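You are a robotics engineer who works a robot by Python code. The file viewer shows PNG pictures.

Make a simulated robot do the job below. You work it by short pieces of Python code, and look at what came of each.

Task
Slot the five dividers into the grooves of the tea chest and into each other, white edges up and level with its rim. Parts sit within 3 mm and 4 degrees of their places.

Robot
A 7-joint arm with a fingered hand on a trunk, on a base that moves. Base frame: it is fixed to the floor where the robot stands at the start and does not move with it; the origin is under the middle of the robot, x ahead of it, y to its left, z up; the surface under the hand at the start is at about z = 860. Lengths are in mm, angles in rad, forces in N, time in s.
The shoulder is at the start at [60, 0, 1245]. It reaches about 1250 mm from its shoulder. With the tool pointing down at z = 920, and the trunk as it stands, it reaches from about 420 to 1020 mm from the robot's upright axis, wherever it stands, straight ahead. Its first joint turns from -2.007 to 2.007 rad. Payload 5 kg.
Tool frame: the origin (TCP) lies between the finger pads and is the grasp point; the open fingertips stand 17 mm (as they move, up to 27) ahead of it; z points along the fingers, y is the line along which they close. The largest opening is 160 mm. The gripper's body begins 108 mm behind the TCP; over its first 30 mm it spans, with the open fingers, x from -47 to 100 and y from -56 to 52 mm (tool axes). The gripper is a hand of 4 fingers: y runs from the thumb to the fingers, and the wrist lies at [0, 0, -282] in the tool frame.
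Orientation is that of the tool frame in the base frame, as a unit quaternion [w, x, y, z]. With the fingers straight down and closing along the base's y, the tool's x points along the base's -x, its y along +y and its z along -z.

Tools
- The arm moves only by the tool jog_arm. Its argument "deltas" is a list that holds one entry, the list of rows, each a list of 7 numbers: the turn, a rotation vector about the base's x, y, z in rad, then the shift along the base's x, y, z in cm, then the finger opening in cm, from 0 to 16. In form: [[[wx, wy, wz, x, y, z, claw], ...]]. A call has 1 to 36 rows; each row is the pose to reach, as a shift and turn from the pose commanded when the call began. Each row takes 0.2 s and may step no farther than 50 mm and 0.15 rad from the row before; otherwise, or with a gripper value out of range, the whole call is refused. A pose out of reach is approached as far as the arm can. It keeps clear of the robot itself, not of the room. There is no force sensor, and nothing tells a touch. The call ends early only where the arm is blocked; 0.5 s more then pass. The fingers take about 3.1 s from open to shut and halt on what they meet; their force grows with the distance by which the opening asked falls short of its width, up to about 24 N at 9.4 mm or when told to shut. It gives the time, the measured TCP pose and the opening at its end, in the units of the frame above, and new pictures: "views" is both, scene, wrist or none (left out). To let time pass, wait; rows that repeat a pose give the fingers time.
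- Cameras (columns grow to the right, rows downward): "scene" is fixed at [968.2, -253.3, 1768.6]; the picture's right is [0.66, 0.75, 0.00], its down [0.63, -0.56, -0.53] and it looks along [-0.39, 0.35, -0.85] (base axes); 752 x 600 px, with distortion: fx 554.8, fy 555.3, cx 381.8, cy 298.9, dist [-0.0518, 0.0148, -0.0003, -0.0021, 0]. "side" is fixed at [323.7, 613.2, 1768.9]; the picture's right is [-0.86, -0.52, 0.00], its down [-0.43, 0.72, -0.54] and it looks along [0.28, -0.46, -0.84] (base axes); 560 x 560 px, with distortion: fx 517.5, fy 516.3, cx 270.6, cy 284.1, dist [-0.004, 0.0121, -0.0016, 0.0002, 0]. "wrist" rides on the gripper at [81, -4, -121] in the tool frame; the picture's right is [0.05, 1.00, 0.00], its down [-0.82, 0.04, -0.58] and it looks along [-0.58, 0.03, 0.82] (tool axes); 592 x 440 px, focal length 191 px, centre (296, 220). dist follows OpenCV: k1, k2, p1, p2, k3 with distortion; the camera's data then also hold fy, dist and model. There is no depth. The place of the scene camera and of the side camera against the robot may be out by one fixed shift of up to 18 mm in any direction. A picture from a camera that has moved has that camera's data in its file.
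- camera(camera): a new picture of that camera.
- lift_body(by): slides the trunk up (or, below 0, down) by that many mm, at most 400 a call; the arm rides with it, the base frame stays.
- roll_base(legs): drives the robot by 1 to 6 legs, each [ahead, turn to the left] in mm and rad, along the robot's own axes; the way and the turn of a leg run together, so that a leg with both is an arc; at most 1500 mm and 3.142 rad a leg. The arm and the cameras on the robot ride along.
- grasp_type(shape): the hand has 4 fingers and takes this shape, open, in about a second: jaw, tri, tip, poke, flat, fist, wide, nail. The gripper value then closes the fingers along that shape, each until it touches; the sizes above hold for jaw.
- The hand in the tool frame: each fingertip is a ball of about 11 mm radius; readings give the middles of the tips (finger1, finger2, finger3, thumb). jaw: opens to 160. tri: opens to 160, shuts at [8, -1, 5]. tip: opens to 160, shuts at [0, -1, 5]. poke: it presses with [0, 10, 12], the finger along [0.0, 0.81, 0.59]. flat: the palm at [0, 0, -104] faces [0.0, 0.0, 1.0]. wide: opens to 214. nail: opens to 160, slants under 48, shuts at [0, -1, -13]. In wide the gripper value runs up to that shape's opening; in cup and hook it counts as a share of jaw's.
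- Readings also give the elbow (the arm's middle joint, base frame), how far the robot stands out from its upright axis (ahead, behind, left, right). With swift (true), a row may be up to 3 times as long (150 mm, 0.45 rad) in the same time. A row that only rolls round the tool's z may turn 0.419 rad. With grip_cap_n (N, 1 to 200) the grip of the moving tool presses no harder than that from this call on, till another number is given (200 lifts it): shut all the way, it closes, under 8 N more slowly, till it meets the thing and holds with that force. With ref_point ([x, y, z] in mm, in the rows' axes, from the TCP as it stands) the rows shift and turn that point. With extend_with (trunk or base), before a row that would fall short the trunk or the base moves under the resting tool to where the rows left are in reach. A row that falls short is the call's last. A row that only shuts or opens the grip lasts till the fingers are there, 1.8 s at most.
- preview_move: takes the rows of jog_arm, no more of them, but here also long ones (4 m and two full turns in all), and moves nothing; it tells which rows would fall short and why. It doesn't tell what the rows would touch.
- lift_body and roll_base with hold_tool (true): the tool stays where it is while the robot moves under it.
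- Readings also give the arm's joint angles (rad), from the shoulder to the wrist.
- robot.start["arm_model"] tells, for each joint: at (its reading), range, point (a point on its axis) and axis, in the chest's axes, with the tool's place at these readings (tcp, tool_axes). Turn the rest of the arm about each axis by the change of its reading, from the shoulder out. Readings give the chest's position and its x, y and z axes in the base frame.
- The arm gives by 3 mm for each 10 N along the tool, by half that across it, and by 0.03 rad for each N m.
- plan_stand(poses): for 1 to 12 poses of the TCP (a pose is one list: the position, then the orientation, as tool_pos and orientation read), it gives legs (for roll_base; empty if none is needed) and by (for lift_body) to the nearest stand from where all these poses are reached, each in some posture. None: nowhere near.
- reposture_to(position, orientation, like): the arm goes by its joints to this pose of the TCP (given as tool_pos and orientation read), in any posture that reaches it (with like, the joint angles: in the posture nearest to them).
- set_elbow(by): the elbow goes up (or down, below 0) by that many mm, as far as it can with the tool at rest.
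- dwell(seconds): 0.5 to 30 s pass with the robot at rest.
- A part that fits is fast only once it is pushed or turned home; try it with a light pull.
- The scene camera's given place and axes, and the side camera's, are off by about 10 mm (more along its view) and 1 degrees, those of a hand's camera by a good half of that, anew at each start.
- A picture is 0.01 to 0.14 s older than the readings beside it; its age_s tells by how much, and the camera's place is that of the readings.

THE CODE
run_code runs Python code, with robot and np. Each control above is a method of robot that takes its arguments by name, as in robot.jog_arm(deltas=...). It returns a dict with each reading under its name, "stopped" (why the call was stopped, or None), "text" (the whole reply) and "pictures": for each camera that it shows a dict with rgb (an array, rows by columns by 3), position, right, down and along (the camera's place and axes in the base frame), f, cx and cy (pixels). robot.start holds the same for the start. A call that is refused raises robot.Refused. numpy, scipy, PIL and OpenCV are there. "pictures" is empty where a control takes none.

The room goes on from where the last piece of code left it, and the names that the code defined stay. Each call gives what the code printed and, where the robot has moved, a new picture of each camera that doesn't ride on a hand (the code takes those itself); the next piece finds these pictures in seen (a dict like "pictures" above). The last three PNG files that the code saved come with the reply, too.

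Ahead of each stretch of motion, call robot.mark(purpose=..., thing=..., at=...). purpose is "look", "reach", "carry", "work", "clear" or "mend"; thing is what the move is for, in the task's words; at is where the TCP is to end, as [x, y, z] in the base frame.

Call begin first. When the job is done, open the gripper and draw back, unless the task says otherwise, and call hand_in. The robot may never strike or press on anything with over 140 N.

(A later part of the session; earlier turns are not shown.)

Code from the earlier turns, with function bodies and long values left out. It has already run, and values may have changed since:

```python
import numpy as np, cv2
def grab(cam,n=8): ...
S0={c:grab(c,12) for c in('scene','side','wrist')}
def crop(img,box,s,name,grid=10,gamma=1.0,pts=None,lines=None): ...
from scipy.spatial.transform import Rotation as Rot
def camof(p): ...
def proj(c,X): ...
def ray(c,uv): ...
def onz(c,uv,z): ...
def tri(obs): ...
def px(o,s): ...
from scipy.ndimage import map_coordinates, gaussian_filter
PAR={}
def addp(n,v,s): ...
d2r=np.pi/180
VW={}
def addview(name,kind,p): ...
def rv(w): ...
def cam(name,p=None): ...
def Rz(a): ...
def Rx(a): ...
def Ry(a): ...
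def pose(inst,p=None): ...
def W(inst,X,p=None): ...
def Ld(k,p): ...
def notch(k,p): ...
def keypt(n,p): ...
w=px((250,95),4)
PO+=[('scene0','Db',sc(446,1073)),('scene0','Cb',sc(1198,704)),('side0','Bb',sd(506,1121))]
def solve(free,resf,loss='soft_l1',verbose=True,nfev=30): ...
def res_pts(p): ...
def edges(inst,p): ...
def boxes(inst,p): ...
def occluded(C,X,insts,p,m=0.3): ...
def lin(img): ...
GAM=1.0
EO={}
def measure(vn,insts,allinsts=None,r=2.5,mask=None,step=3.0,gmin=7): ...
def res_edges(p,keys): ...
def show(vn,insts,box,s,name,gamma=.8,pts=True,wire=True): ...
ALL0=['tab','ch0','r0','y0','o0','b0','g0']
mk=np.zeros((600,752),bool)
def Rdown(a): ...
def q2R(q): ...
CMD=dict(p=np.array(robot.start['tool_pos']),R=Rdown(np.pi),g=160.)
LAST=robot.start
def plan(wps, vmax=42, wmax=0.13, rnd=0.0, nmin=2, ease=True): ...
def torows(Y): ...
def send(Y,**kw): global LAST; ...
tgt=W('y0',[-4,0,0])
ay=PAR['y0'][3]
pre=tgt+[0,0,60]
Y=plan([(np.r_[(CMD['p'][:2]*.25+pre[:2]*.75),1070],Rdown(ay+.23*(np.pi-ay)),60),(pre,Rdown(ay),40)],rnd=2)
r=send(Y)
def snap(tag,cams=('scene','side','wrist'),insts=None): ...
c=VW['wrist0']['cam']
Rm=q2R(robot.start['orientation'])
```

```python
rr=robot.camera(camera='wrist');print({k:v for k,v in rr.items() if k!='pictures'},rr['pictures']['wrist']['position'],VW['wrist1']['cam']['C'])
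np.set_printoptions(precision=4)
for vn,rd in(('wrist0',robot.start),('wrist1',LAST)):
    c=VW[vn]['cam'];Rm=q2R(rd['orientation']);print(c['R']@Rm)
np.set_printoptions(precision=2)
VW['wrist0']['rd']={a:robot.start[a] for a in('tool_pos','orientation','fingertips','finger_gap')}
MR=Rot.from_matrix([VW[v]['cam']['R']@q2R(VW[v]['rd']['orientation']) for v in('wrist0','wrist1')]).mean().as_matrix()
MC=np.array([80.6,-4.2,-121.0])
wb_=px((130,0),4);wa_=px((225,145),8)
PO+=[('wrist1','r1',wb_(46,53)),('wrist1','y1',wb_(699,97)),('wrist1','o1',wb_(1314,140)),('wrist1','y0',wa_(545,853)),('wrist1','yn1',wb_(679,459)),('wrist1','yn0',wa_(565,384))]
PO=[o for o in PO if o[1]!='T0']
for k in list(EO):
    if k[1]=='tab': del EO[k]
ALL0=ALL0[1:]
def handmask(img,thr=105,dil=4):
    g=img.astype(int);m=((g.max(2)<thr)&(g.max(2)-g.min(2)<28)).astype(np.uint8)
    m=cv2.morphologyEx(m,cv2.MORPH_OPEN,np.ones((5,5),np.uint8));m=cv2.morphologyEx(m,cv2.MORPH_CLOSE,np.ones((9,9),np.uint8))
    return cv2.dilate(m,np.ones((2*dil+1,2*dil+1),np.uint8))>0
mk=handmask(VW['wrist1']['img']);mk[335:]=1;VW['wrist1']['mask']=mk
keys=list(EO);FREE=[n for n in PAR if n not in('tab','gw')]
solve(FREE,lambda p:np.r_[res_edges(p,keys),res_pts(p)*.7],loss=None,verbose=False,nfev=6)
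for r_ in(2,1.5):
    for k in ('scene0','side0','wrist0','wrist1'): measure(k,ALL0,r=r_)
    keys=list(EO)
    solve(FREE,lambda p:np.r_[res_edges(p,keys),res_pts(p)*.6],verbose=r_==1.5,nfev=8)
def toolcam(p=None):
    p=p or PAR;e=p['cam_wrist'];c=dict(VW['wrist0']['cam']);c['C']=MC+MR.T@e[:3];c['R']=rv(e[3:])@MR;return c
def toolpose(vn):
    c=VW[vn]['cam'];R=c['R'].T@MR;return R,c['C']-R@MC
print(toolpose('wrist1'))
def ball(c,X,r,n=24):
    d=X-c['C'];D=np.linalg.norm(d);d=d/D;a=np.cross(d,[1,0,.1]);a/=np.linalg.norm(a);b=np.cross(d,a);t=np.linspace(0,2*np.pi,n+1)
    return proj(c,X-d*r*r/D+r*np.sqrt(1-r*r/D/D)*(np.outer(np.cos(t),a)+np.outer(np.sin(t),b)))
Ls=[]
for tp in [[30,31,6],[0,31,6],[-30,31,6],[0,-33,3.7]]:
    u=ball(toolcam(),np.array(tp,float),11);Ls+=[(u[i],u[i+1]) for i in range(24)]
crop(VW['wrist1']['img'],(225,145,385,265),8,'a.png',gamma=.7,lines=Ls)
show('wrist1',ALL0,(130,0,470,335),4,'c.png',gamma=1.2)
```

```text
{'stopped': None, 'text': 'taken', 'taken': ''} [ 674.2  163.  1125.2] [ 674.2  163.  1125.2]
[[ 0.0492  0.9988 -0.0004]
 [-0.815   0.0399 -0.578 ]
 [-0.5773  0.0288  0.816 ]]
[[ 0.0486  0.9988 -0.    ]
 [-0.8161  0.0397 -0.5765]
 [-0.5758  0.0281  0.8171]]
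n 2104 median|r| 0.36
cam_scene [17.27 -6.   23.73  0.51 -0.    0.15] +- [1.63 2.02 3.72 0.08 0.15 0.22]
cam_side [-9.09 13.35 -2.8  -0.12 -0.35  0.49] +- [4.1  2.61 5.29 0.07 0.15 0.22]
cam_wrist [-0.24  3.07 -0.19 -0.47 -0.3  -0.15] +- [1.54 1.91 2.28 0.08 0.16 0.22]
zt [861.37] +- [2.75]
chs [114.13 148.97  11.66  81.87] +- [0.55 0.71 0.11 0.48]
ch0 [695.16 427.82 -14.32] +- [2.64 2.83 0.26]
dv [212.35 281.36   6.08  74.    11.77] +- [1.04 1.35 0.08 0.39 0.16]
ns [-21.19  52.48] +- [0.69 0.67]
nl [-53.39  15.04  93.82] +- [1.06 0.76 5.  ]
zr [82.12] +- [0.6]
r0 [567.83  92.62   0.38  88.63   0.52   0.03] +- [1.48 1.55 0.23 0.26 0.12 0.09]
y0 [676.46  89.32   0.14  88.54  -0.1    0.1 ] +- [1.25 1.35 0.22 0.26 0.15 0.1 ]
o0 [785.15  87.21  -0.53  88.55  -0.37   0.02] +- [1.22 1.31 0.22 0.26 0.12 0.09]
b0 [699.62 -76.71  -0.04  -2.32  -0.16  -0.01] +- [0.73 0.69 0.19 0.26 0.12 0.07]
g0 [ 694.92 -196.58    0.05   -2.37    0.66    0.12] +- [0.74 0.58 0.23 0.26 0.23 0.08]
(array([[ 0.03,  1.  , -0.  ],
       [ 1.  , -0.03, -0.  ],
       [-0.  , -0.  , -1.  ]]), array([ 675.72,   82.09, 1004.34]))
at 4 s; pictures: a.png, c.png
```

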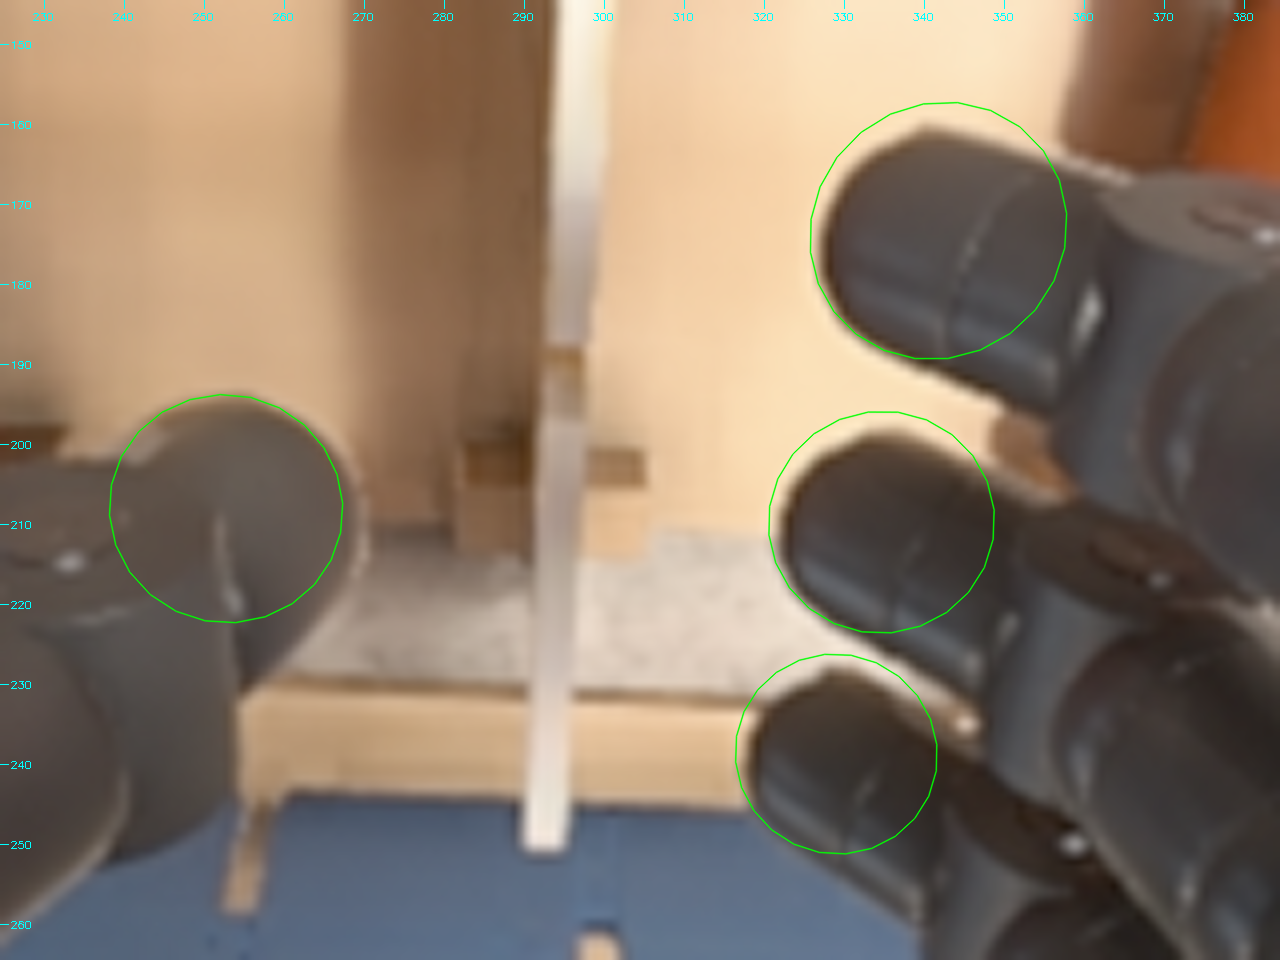

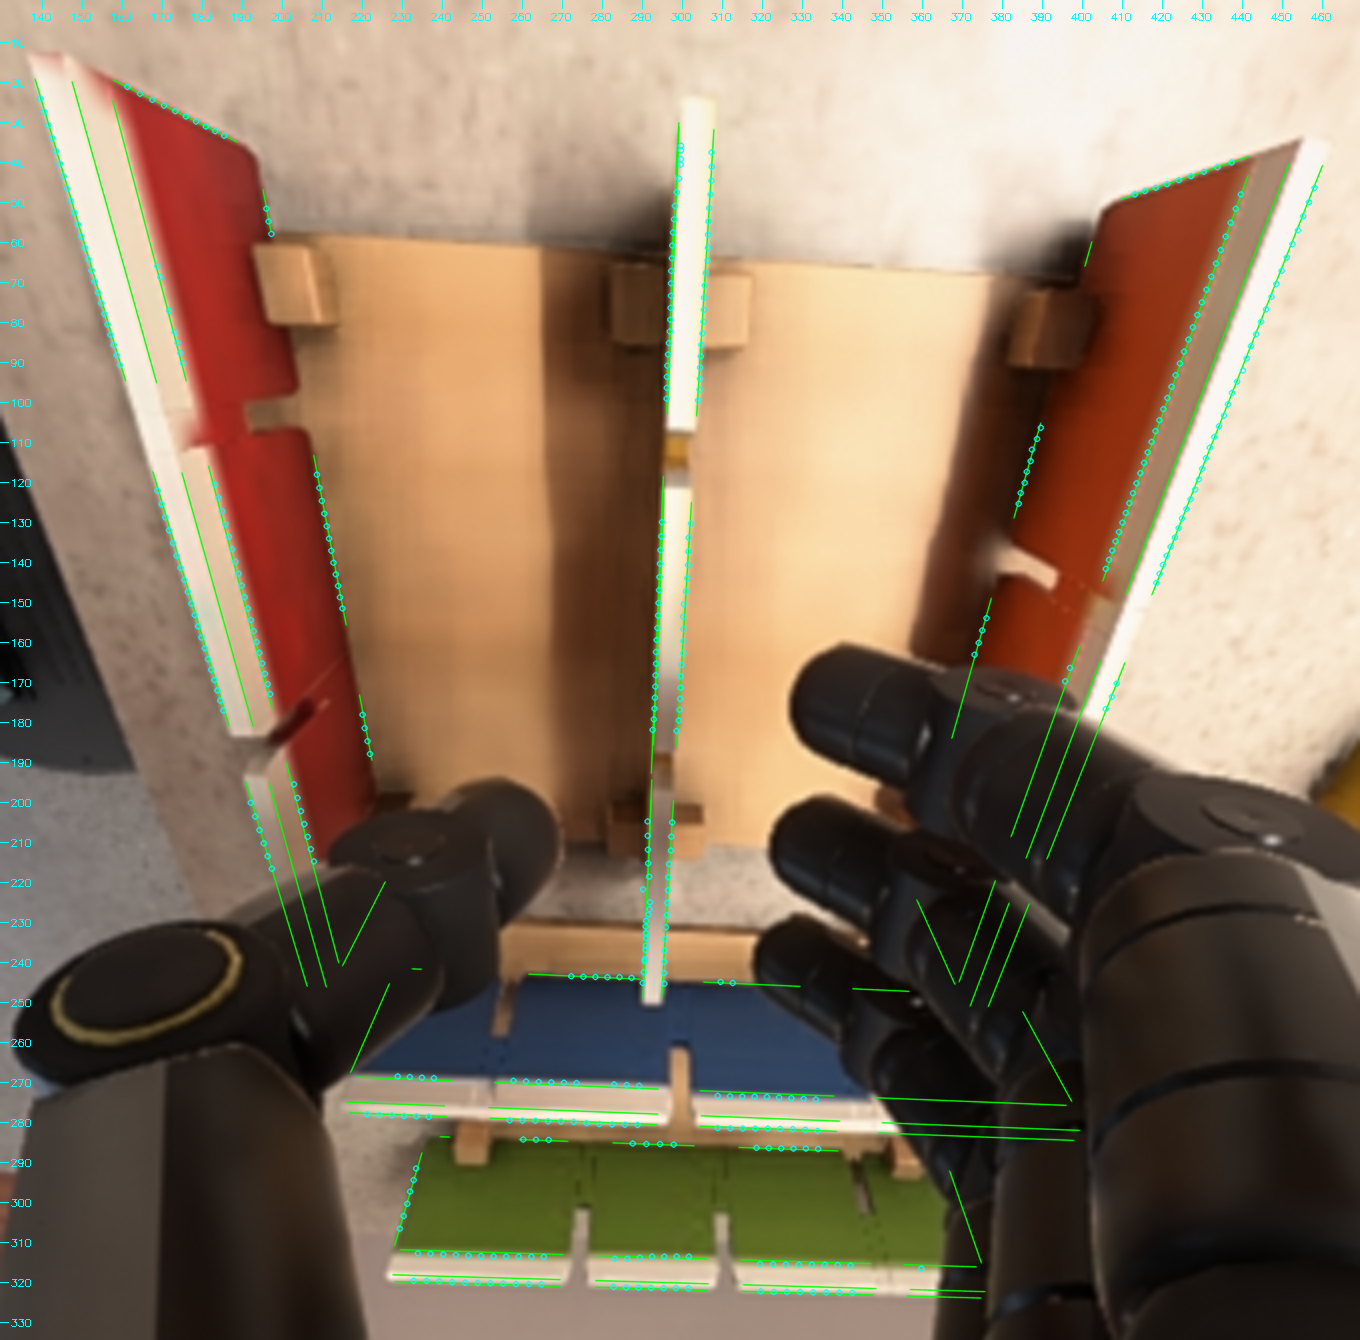

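```python
PHI=-4.6*d2r; GP=np.array([0,0,5.])
def grasp_pose(inst,xoff,depth=11,flip=False):
    a=PAR[inst][3]+(np.pi if flip else 0);R=Rdown(a)@Rx(PHI)
    return W(inst,[xoff,0,-depth])-R@GP,R
pg,Rg=grasp_pose('y0',-4);print(pg)
robot.mark(purpose='reach',thing='yellow divider',at=[float(x) for x in pg])
Y=plan([(pg+[0,0,28],Rg,30),(pg,Rg,24)],vmax=22,rnd=.6)
y=Y[-1].copy();y[6]=0
r=send(np.vstack([Y,y]))
snap('2',insts=ALL0)
print(toolpose('wrist2'))
show('wrist2',['y0'],(130,0,470,335),4,'c.png',gamma=1.2,pts=False)
show('scene2',['y0','r0','o0'],(305,225,515,455),5,'a.png',pts=False)
show('side2',['y0','r0','o0'],(170,140,385,330),5,'b.png',pts=False)
```

```text
[675.97  85.31 937.62]
t 6.7 stopped None pos [676.6, 85.7, 938.1] cmd [675.97  85.31 937.62] rot err deg [ 0.14 -0.02 -0.08] gap 2.9 
 tips [[30.3, 12.3, 6.4], [0.2, 11.6, 5.8], [-30.2, 11.6, 5.8], [-0.1, -12.0, 2.3]] q [-0.023, 0.684, 0.15, 1.977, -0.265, 0.417, 0.401]
(array([[ 0.02,  1.  ,  0.08],
       [ 1.  , -0.02, -0.  ],
       [ 0.  ,  0.08, -1.  ]]), array([676.96,  85.94, 938.02]))
at 7 s; pictures: scene, side, c.png, a.png, b.png
```

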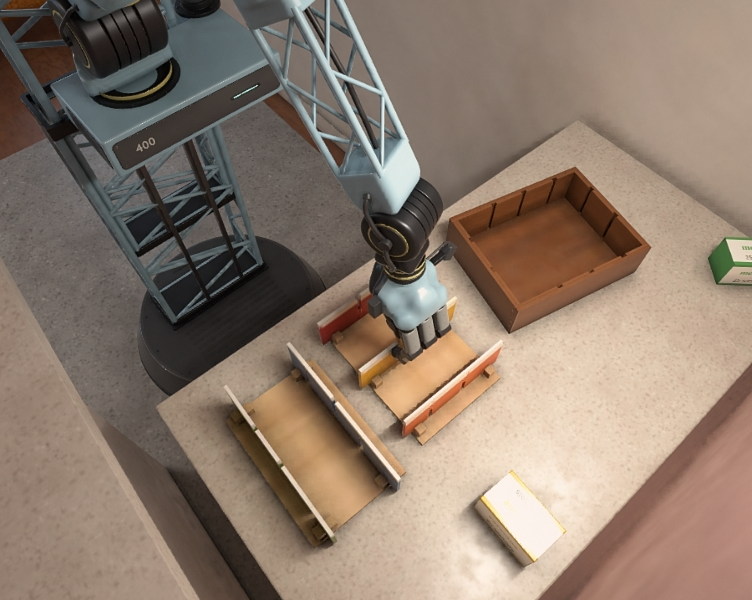

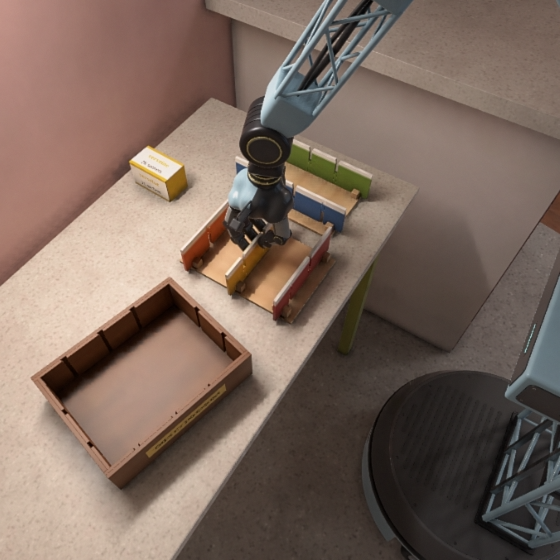

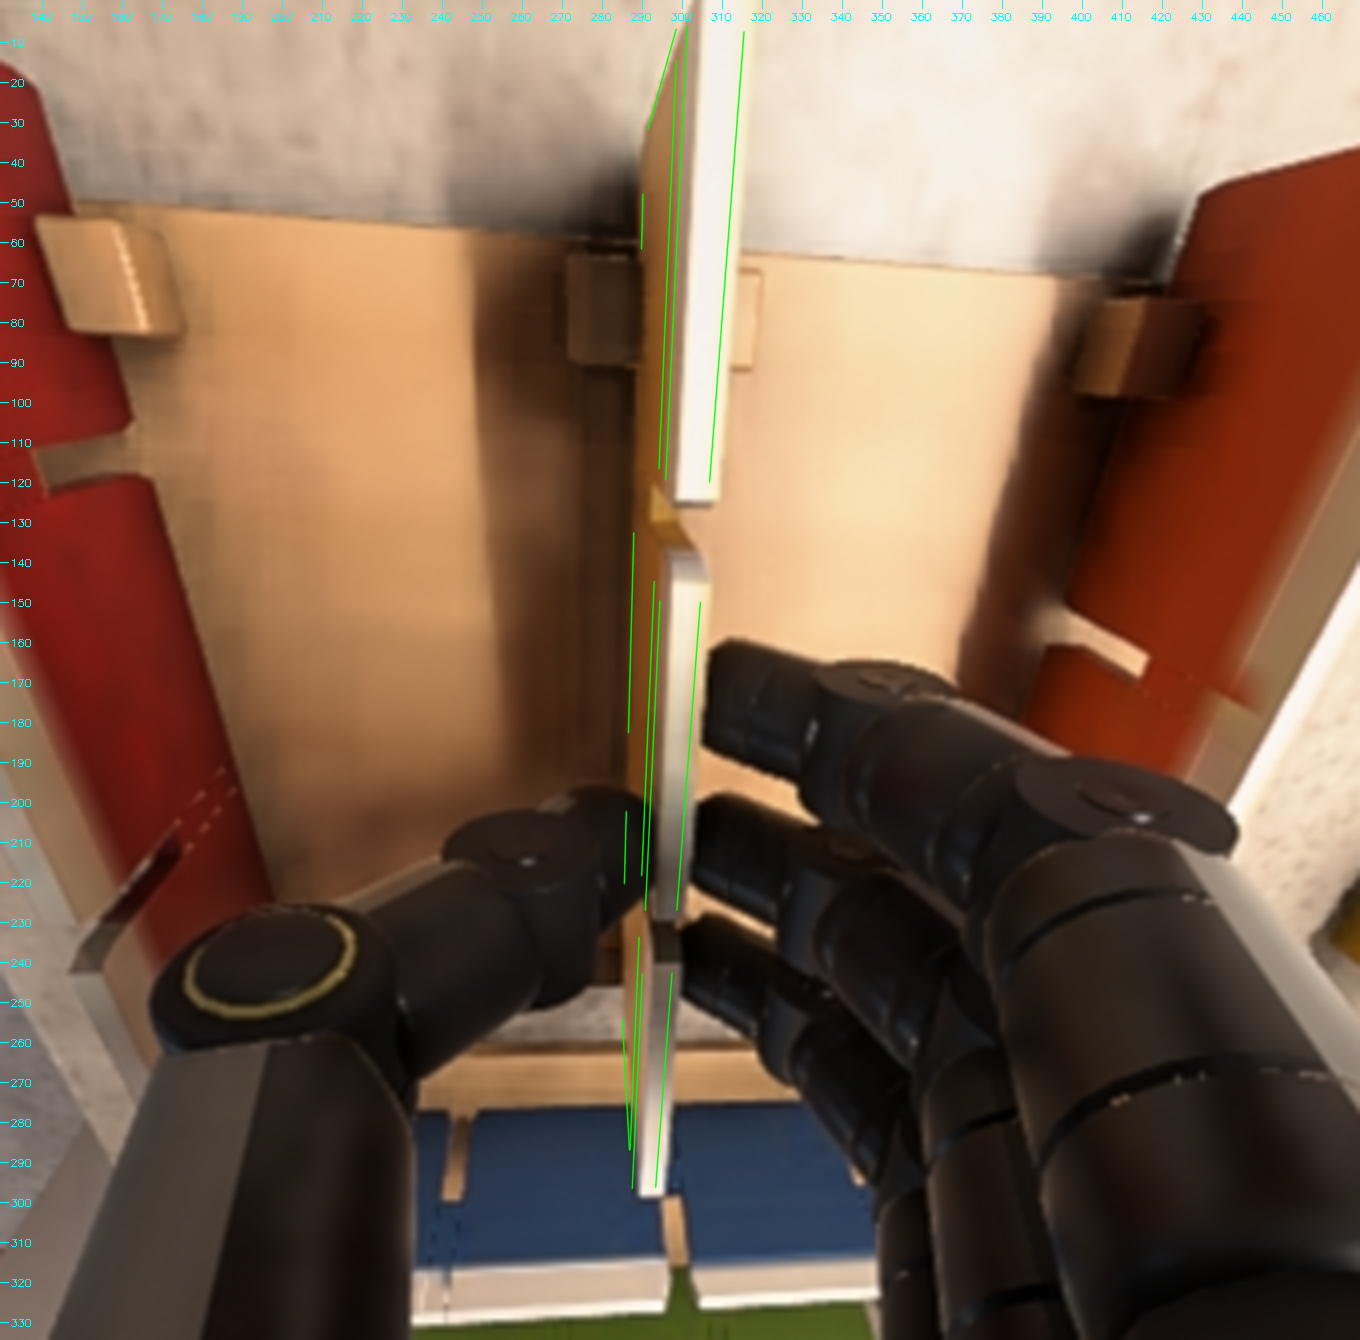

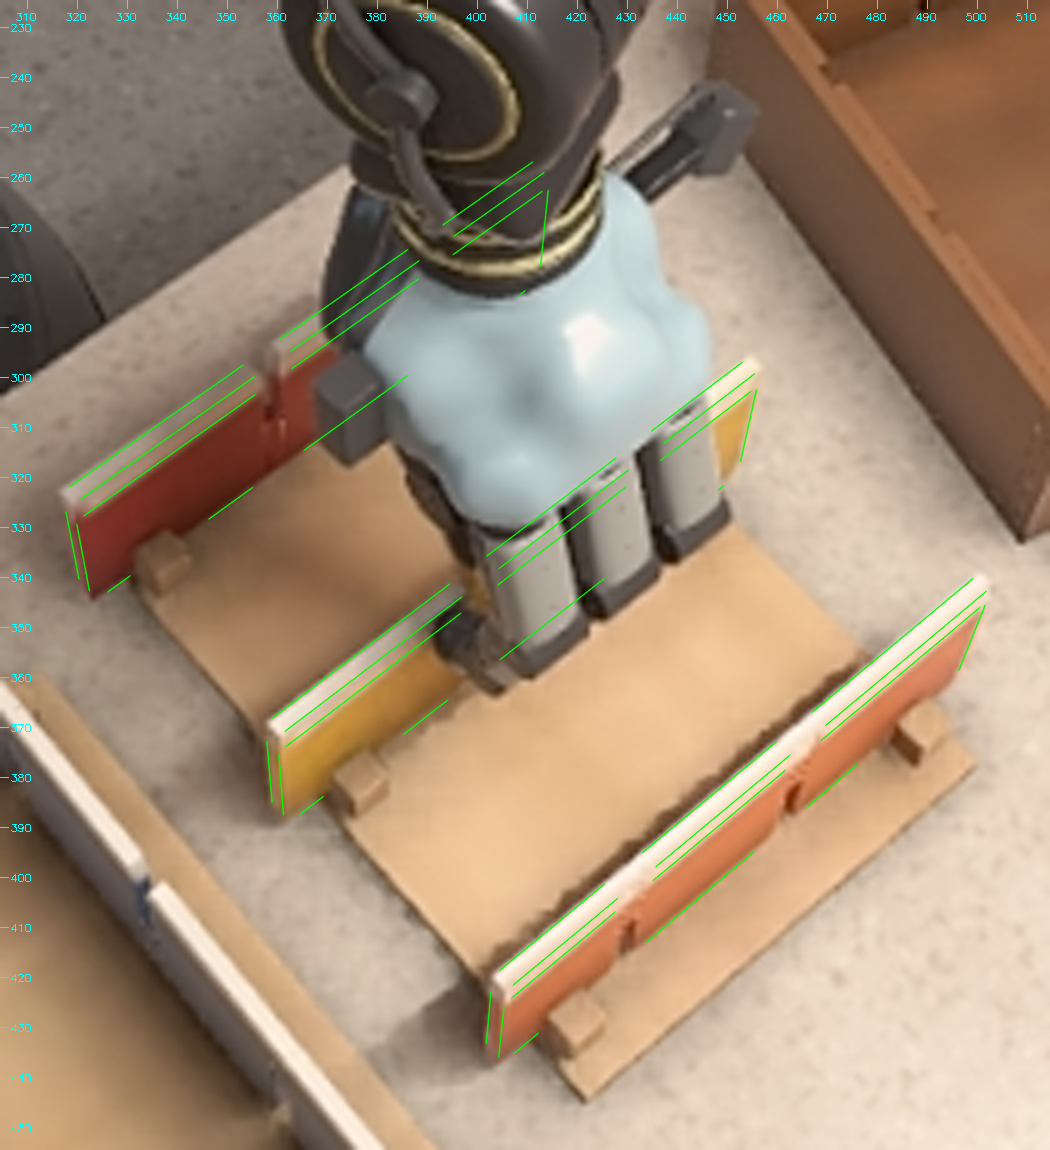

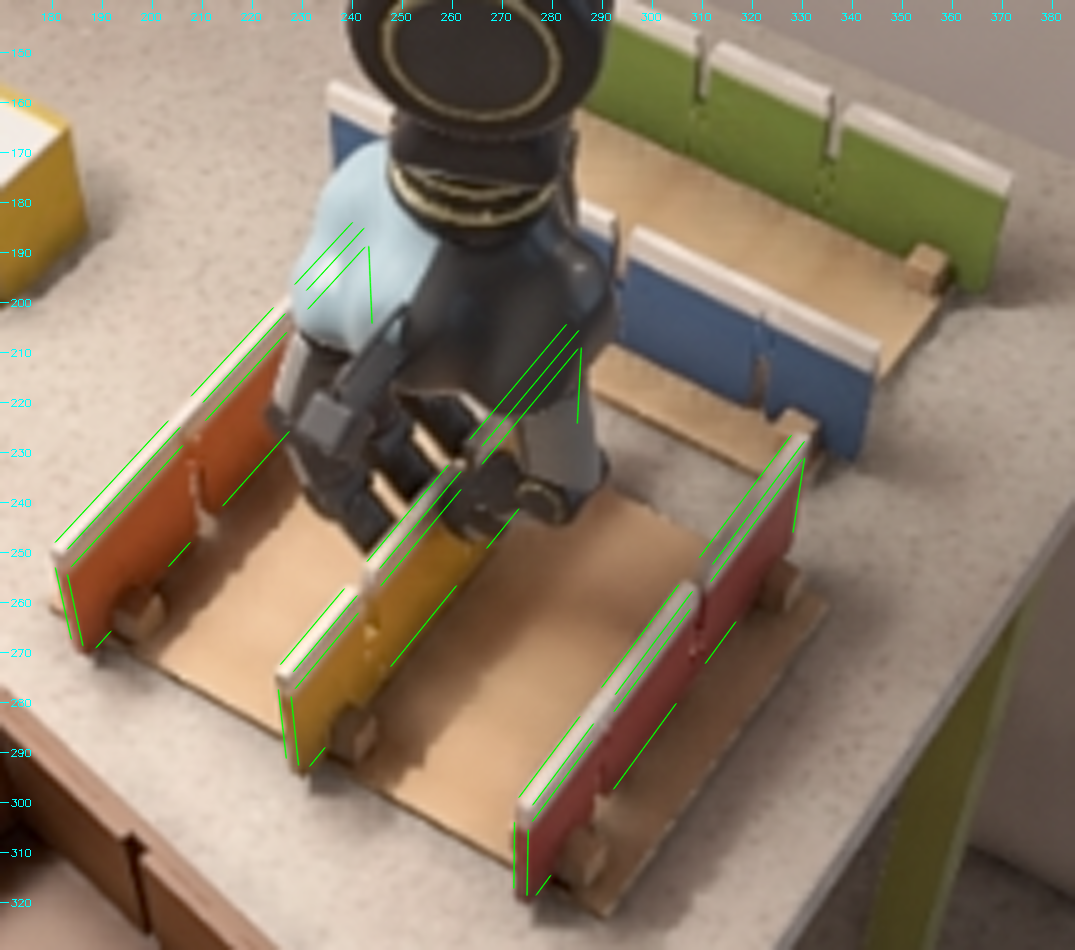

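```python
def slot(k,ch='ch0',p=None):
    p=p or PAR;R,t=pose(ch,p)
    loc,a={'y':([0,p['nl'][2],0],np.pi),'r':([0,p['nl'][0],0],np.pi),'o':([0,p['nl'][1],0],0),'g':([-p['ns'][1],0,0],np.pi/2),'b':([-p['ns'][0],0,0],-np.pi/2)}[k]
    return R@Rz(a),t+R@np.array(loc)
def carry_target(inst,k,up,ch='ch0'):
    R0,t0=pose(inst);R1,t1=slot(k,ch);D=R1@R0.T
    return t1+[0,0,up]+D@(CMD['p']-t0),D@CMD['R']
def mixR(A,B,f): return rv(Rot.from_matrix(B@A.T).as_rotvec()*f)@A
PAR['y0'][4:]=0
ph,Rh=carry_target('y0','y',74+20);print(ph)
p0=CMD['p'].copy();R0=CMD['R'].copy()
robot.mark(purpose='carry',thing='yellow divider',at=[float(x) for x in ph-[0,0,85]])
Y=plan([(p0+[0,0,108],R0,0),(np.r_[(p0[:2]*.15+ph[:2]*.85),ph[2]+18],mixR(R0,Rh,.9),0),(ph,Rh,0)],vmax=34,wmax=.115,rnd=1.0)
print(Y.round(2));print(robot.preview_move(deltas=[torows(Y)])['text'])
r=send(Y)
def newinst(name,R,t):
    e=Rot.from_matrix(R).as_euler('ZYX')
    addp(name,[t[0],t[1],t[2]-PAR['zt'][0]-PAR['zr'][0],e[0],e[2],e[1]],[20,20,20,.1,.15,.1])
R1,t1=slot('y');newinst('y3',R1,t1+[0,0,94])
snap('3',insts=['ch0','y3','r0','o0','b0','g0'])
print(toolpose('wrist3'))
show('wrist3',['y3','ch0'],(0,0,592,440),2.4,'c.png',gamma=.8,pts=False)
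show('scene3',['y3','ch0'],(435,100,695,345),5,'a.png',pts=False)
show('side3',['y3','ch0'],(0,265,265,510),5,'b.png',pts=False)
```

```text
[ 722.17  517.37 1031.23]
[[  0.     0.     0.     0.     0.     9.62   0.  ]
 [  0.     0.     0.     0.     0.    32.06   0.  ]
 [  0.     0.     0.     0.     0.    64.12   0.  ]
 [ -0.    -0.     0.01   0.44   4.13  92.06   0.  ]
 [ -0.    -0.     0.07   2.34  21.89 106.43   0.  ]
 [ -0.    -0.     0.17   5.56  51.99 108.51   0.  ]
 [ -0.    -0.     0.28   8.97  83.86 108.82   0.  ]
 [ -0.    -0.     0.38  12.37 115.74 109.14   0.  ]
 [ -0.    -0.     0.49  15.78 147.61 109.45   0.  ]
 [ -0.    -0.     0.59  19.19 179.49 109.76   0.  ]
 [ -0.    -0.     0.7   22.6  211.36 110.08   0.  ]
 [ -0.    -0.     0.8   26.   243.24 110.39   0.  ]
 [ -0.    -0.     0.91  29.41 275.11 110.7    0.  ]
 [ -0.    -0.     1.01  32.82 306.98 111.01   0.  ]
 [ -0.    -0.     1.12  36.23 338.84 111.22   0.  ]
 [ -0.    -0.     1.21  39.59 370.34 108.62   0.  ]
 [ -0.    -0.     1.28  42.91 401.33 102.14   0.  ]
 [ -0.    -0.     1.33  45.21 422.84  96.17   0.  ]
 [ -0.    -0.     1.35  46.19 432.06  93.61   0.  ]]
every row is in reach
fingertips at the last pose, as now bent (base frame): [[697.0, 537.0, 1027.0], [726.0, 530.0, 1027.0], [755.0, 523.0, 1027.0], [720.0, 507.0, 1028.0]]
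t 11.0 stopped None pos [724.1, 517.6, 1031.2] cmd [ 722.17  517.37 1031.23] rot err deg [ 0.24 -0.15  0.05] gap 3.1 
 tips [[30.3, 12.3, 6.4], [0.2, 11.6, 5.8], [-30.2, 11.6, 5.8], [-0.1, -12.0, 2.3]] q [-0.339, 0.955, 0.559, 1.264, -0.482, 0.986, -0.387]
(array([[-0.97,  0.24,  0.02],
       [ 0.24,  0.97,  0.08],
       [-0.  ,  0.08, -1.  ]]), array([ 722.29,  517.64, 1031.36]))
at 11 s; pictures: scene, side, c.png, a.png, b.png
```

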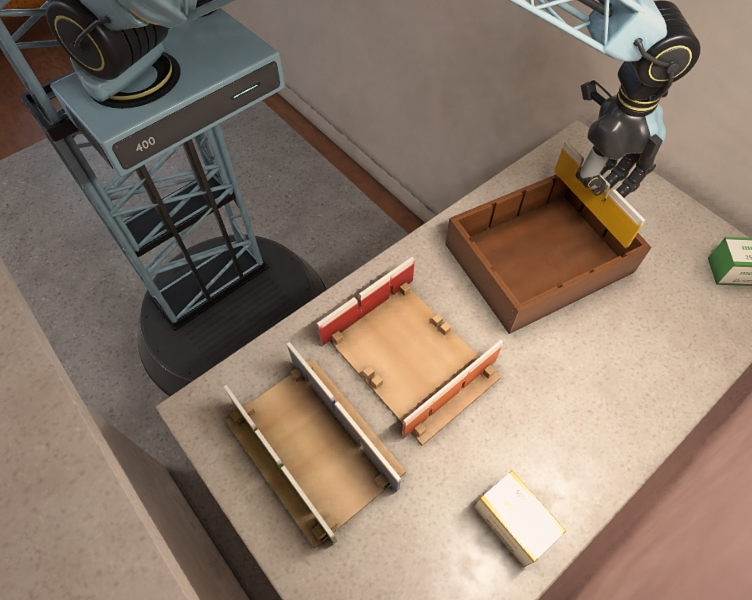

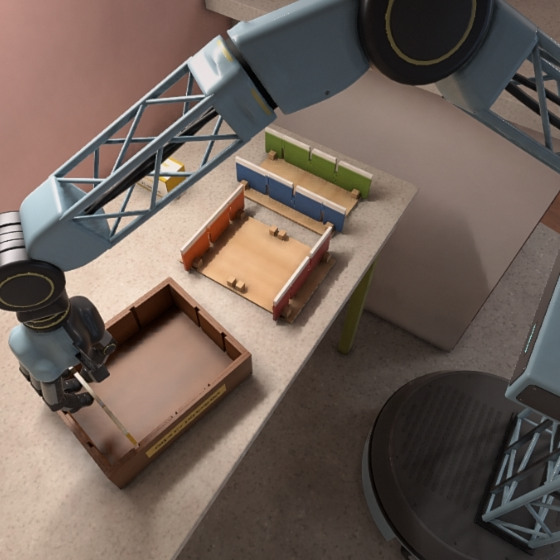

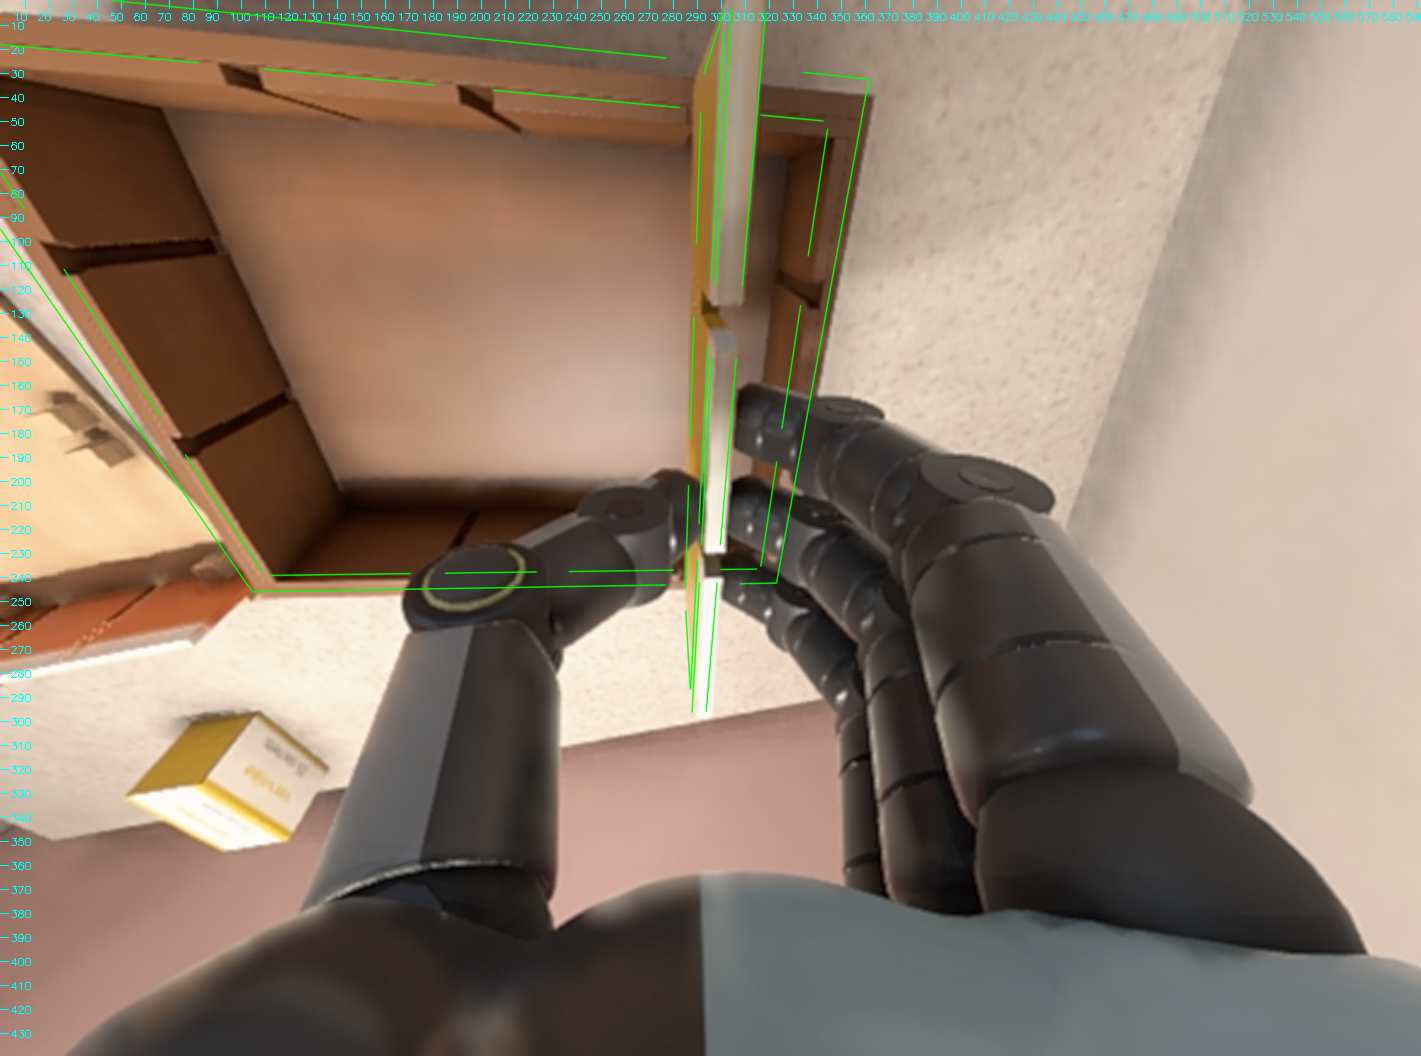

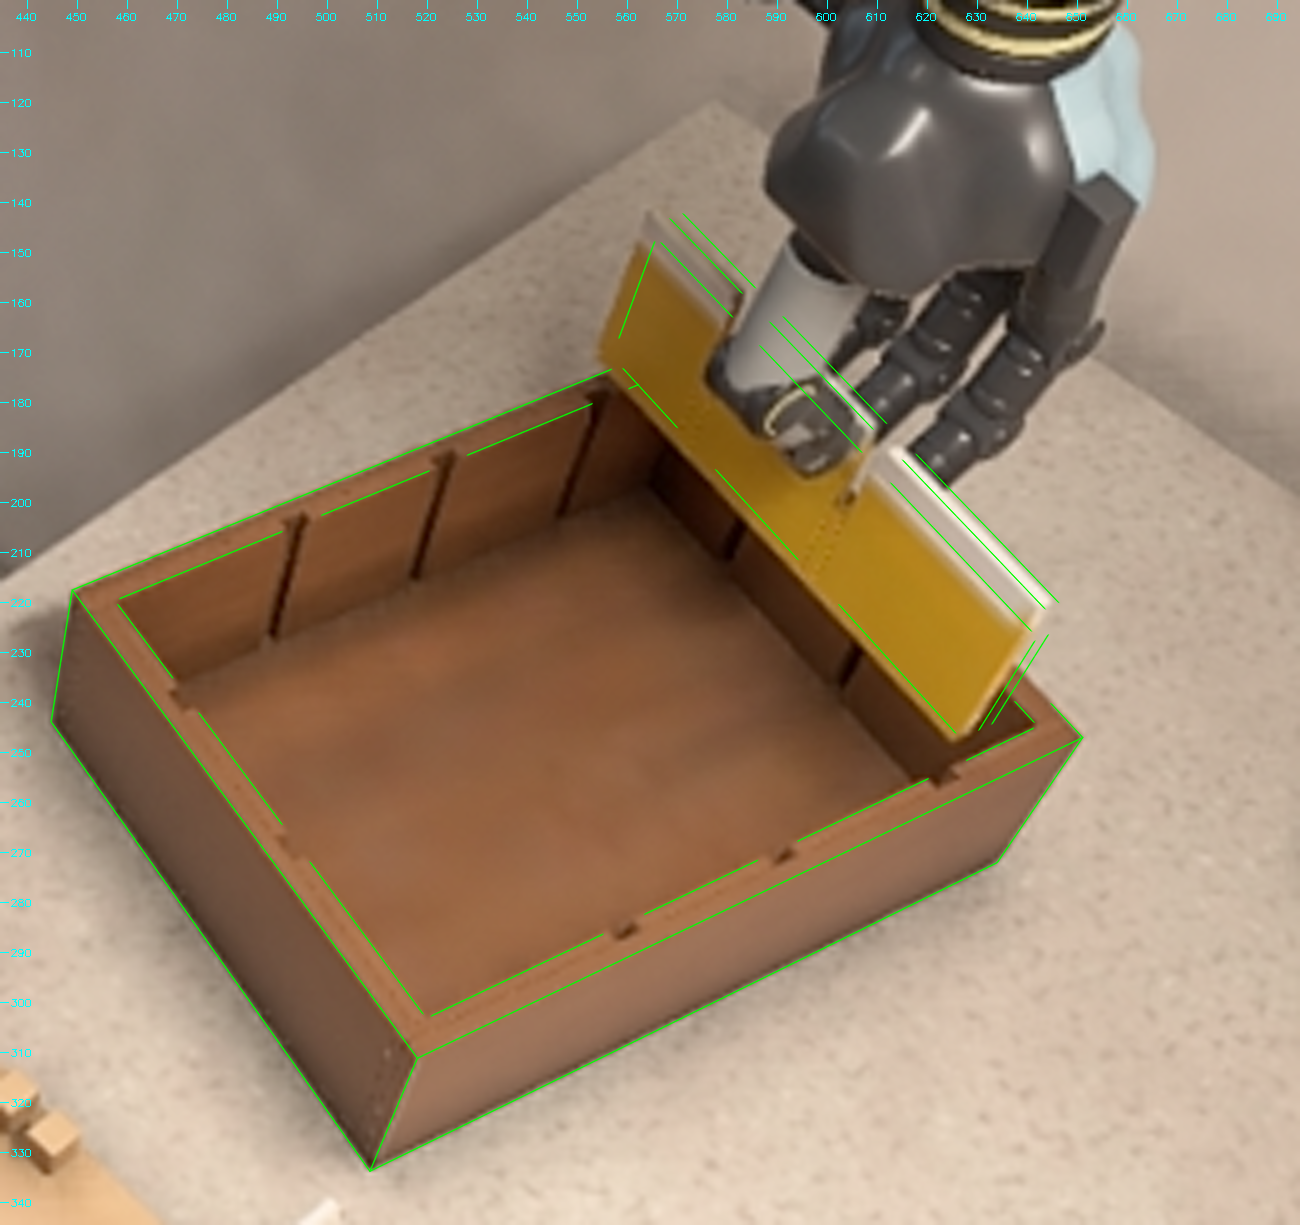

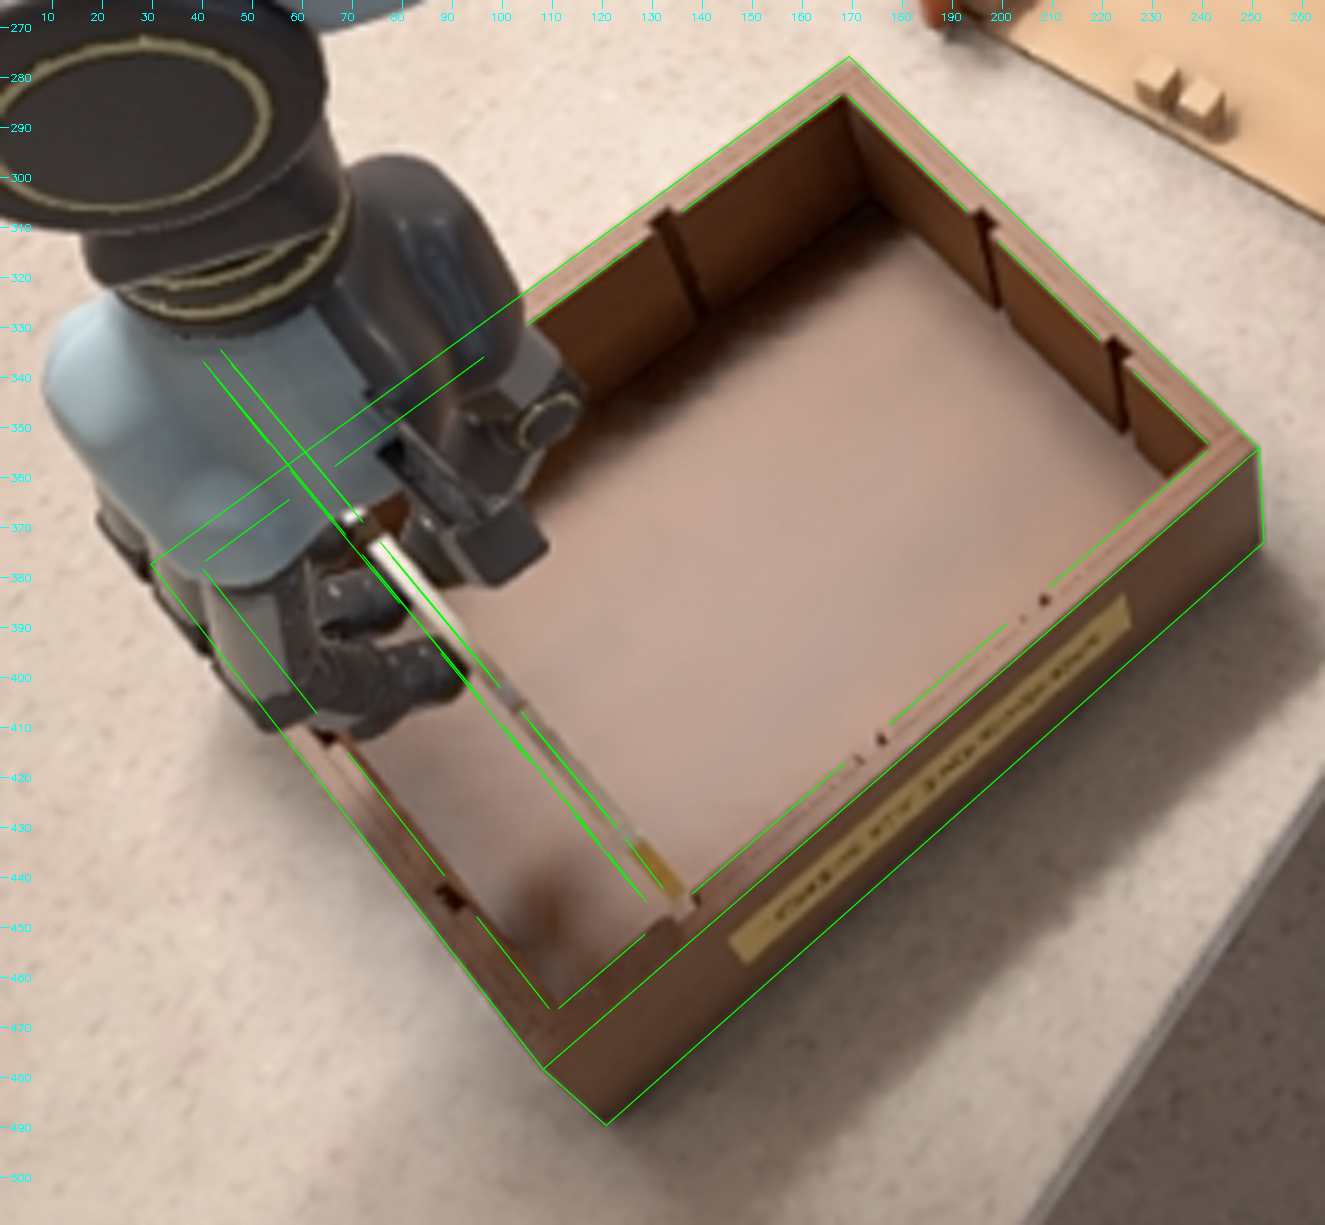

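```python
PO2=[]
def lp(n,inst,p):
    if inst.startswith('ch'):
        hx,hy,t,H=p['chs'];sx,sy={'A':(-1,-1),'B':(-1,1),'C':(1,1),'D':(1,-1)}[n[0]];tt=t if n[1:]=='i' else 0
        return [sx*(hx-tt),sy*(hy-tt),-H if n[1:]=='b' else 0]
    L=Ld(inst[0],p)/2
    if n[0]=='n': return [notch(inst[0],p)[int(n[1])],0,0]
    return [{'0':-L,'1':L}[n],0,0]
def res_p2(p,L=None):
    L=PO2 if L is None else L
    if not L: return np.zeros(0)
    cs={v:cam(v,p) for v in set(o[0] for o in L)}
    return np.concatenate([(proj(cs[v],W(it,lp(n,it,p),p))[0]-uv)/0.8 for v,it,n,uv in L])
w3=px((0,0),2.4);s3=px((435,100),5);w2=px((130,0),4)
PO2+=[('wrist3','ch0','B',w3(874,96)),('wrist3','ch0','D',w3(251,599)),('wrist3','ch0','Di',w3(272,582)),
 ('scene3','y3','1',s3(651,213)),('scene3','y3','0',s3(1048,600)),('wrist3','y3','0',w3(702,718)),('wrist3','y3','n0',w3(714,565)),('wrist3','y3','n1',w3(724,326)),
 ('side3','y3','n0',px((0,265),5)(366,527))]
def polymask(shape,pts,m=None):
    m=np.zeros(shape[:2],np.uint8) if m is None else m.astype(np.uint8)
    cv2.fillPoly(m,[np.array(pts).round().astype(np.int32)],1);return m>0
HM=polymask((440,592),[w3(*q) for q in[(280,1056),(290,900),(400,640),(392,580),(450,530),(530,532),(570,490),(640,460),(700,462),(697,560),(670,590),(660,610),(570,660),(570,860),(840,870),(830,720),(760,650),(722,610),(728,480),(737,375),(800,385),(890,390),(920,440),(1060,470),(1070,540),(1270,790),(1400,1056)]])
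VW['wrist3']['mask']=HM;VW['wrist2']['mask']=HM
VW['scene3']['mask']=polymask((600,752),[s3(*q) for q in[(780,0),(750,200),(755,290),(695,370),(740,430),(790,485),(850,460),(880,440),(950,495),(1110,350),(1180,100),(1150,0)]])
d3=px((0,265),5)
VW['side3']['mask']=polymask((560,560),[d3(*q) for q in[(0,0),(340,0),(370,140),(480,160),(600,380),(555,520),(555,570),(470,600),(380,520),(330,520),(480,670),(350,750),(250,740),(0,480)]])
VW['wrist2']['insts']=['r0','o0','b0','g0','y0']
FREE=[n for n in PAR if n not in('tab','gw')]
keys=list(EO)
solve(FREE,lambda p:np.r_[res_edges(p,keys),res_pts(p)*.6,res_p2(p)*3],loss=None,verbose=False,nfev=6)
for r_ in(2.5,1.5,1.5):
    for k in ('scene0','side0','wrist0','wrist1'): measure(k,ALL0,r=r_)
    measure('wrist2',['r0','o0','b0'],r=r_+.5)
    measure('wrist3',['ch0','y3'],r=r_);measure('scene3',['y3'],r=r_);measure('side3',['y3'],r=r_)
    keys=list(EO)
    solve(FREE,lambda p:np.r_[res_edges(p,keys),res_pts(p)*.6,res_p2(p)],verbose=False,nfev=6)
solve(FREE,lambda p:np.r_[res_edges(p,keys),res_pts(p)*.6,res_p2(p)],nfev=3)
print({n:(PAR[n]*[1,1,1,57,57,57]).round(2) for n in PAR if n.startswith('v_')})
def rel(inst,k=None,ch='ch0'):
    k=k or inst[0];R1,t1=slot(k,ch);R,t=pose(inst);L=Ld(k,PAR)/2;h=PAR['dv'][3]
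    print(inst,'top centre in slot axes',R1.T@(t-t1),'rot xyz deg',Rot.from_matrix(R1.T@R).as_rotvec()/d2r)
    for e in(-1,1): print('  end',e,'top',(W(inst,[e*L,0,0])-t1)@R1-[e*L,0,0],'bottom',(W(inst,[e*L,0,-h])-t1)@R1-[e*L,0,0])
rel('y3')
show('wrist3',['y3','ch0'],(0,0,400,320),3.5,'c.png',gamma=.8)
show('scene3',['y3','ch0'],(525,125,675,285),8,'a.png')
show('side3',['y3','ch0'],(40,345,190,495),8,'b.png')
```

```text
n 3016 median|r| 0.3
cam_scene [14.97 -8.59 18.04  0.56 -0.24 -0.22] +- [1.23 1.74 1.99 0.07 0.07 0.06]
cam_side [-12.91  14.91  -9.02  -0.21  -0.46   0.09] +- [1.3  1.75 1.97 0.06 0.07 0.06]
cam_wrist [ 0.27  3.92 -2.9  -0.53 -0.11 -0.52] +- [0.43 1.43 1.91 0.06 0.06 0.07]
zt [863.06] +- [2.43]
chs [114.57 149.63  11.83  82.16] +- [0.12 0.16 0.06 0.31]
ch0 [698.59 430.13 -14.71] +- [0.49 0.52 0.06]
dv [213.36 282.77   6.22  74.25  12.35] +- [0.31 0.48 0.06 0.17 0.1 ]
ns [-21.97  51.97] +- [0.53 0.42]
nl [-53.54  15.16  93.43] +- [1.01 0.75 5.  ]
zr [82.23] +- [0.44]
r0 [567.87  94.2    0.38  88.16   0.6   -0.01] +- [0.4  0.43 0.21 0.08 0.09 0.08]
y0 [676.85  90.68   0.14  88.14  -0.35   0.14] +- [0.4  0.45 0.21 0.08 0.15 0.1 ]
o0 [786.24  87.36  -0.54  88.09  -0.38  -0.06] +- [0.44 0.45 0.21 0.08 0.11 0.08]
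b0 [699.57 -76.73  -0.01  -2.75  -0.02  -0.07] +- [0.52 0.43 0.18 0.07 0.12 0.07]
g0 [ 693.69 -197.03    0.04   -2.81    0.75    0.05] +- [0.61 0.45 0.22 0.07 0.21 0.08]
y3 [717.94 519.77  93.54 165.82   1.64   0.29] +- [0.58 0.57 0.42 0.08 0.09 0.16]
{'v_wrist0': array([-0.02,  0.07, -0.1 , -0.02, -0.1 , -0.  ]), 'v_wrist1': array([ 0.04, -0.02, -0.06, -0.02, -0.06,  0.04]), 'v_wrist2': array([-0.03, -0.02,  0.16, -0.03,  0.08,  0.09]), 'v_wrist3': array([-0.01,  0.  , -0.02,  0.04,  0.07, -0.14])}
y3 top centre in slot axes [ 4.05  1.81 93.61] rot xyz deg [1.63 0.3  0.53]
  end -1 top [ 4.05  0.83 94.15] bottom [ 3.66  2.94 19.93]
  end 1 top [ 4.04  2.8  93.07] bottom [ 3.65  4.92 18.85]
at 11 s; pictures: c.png, a.png, b.png
```

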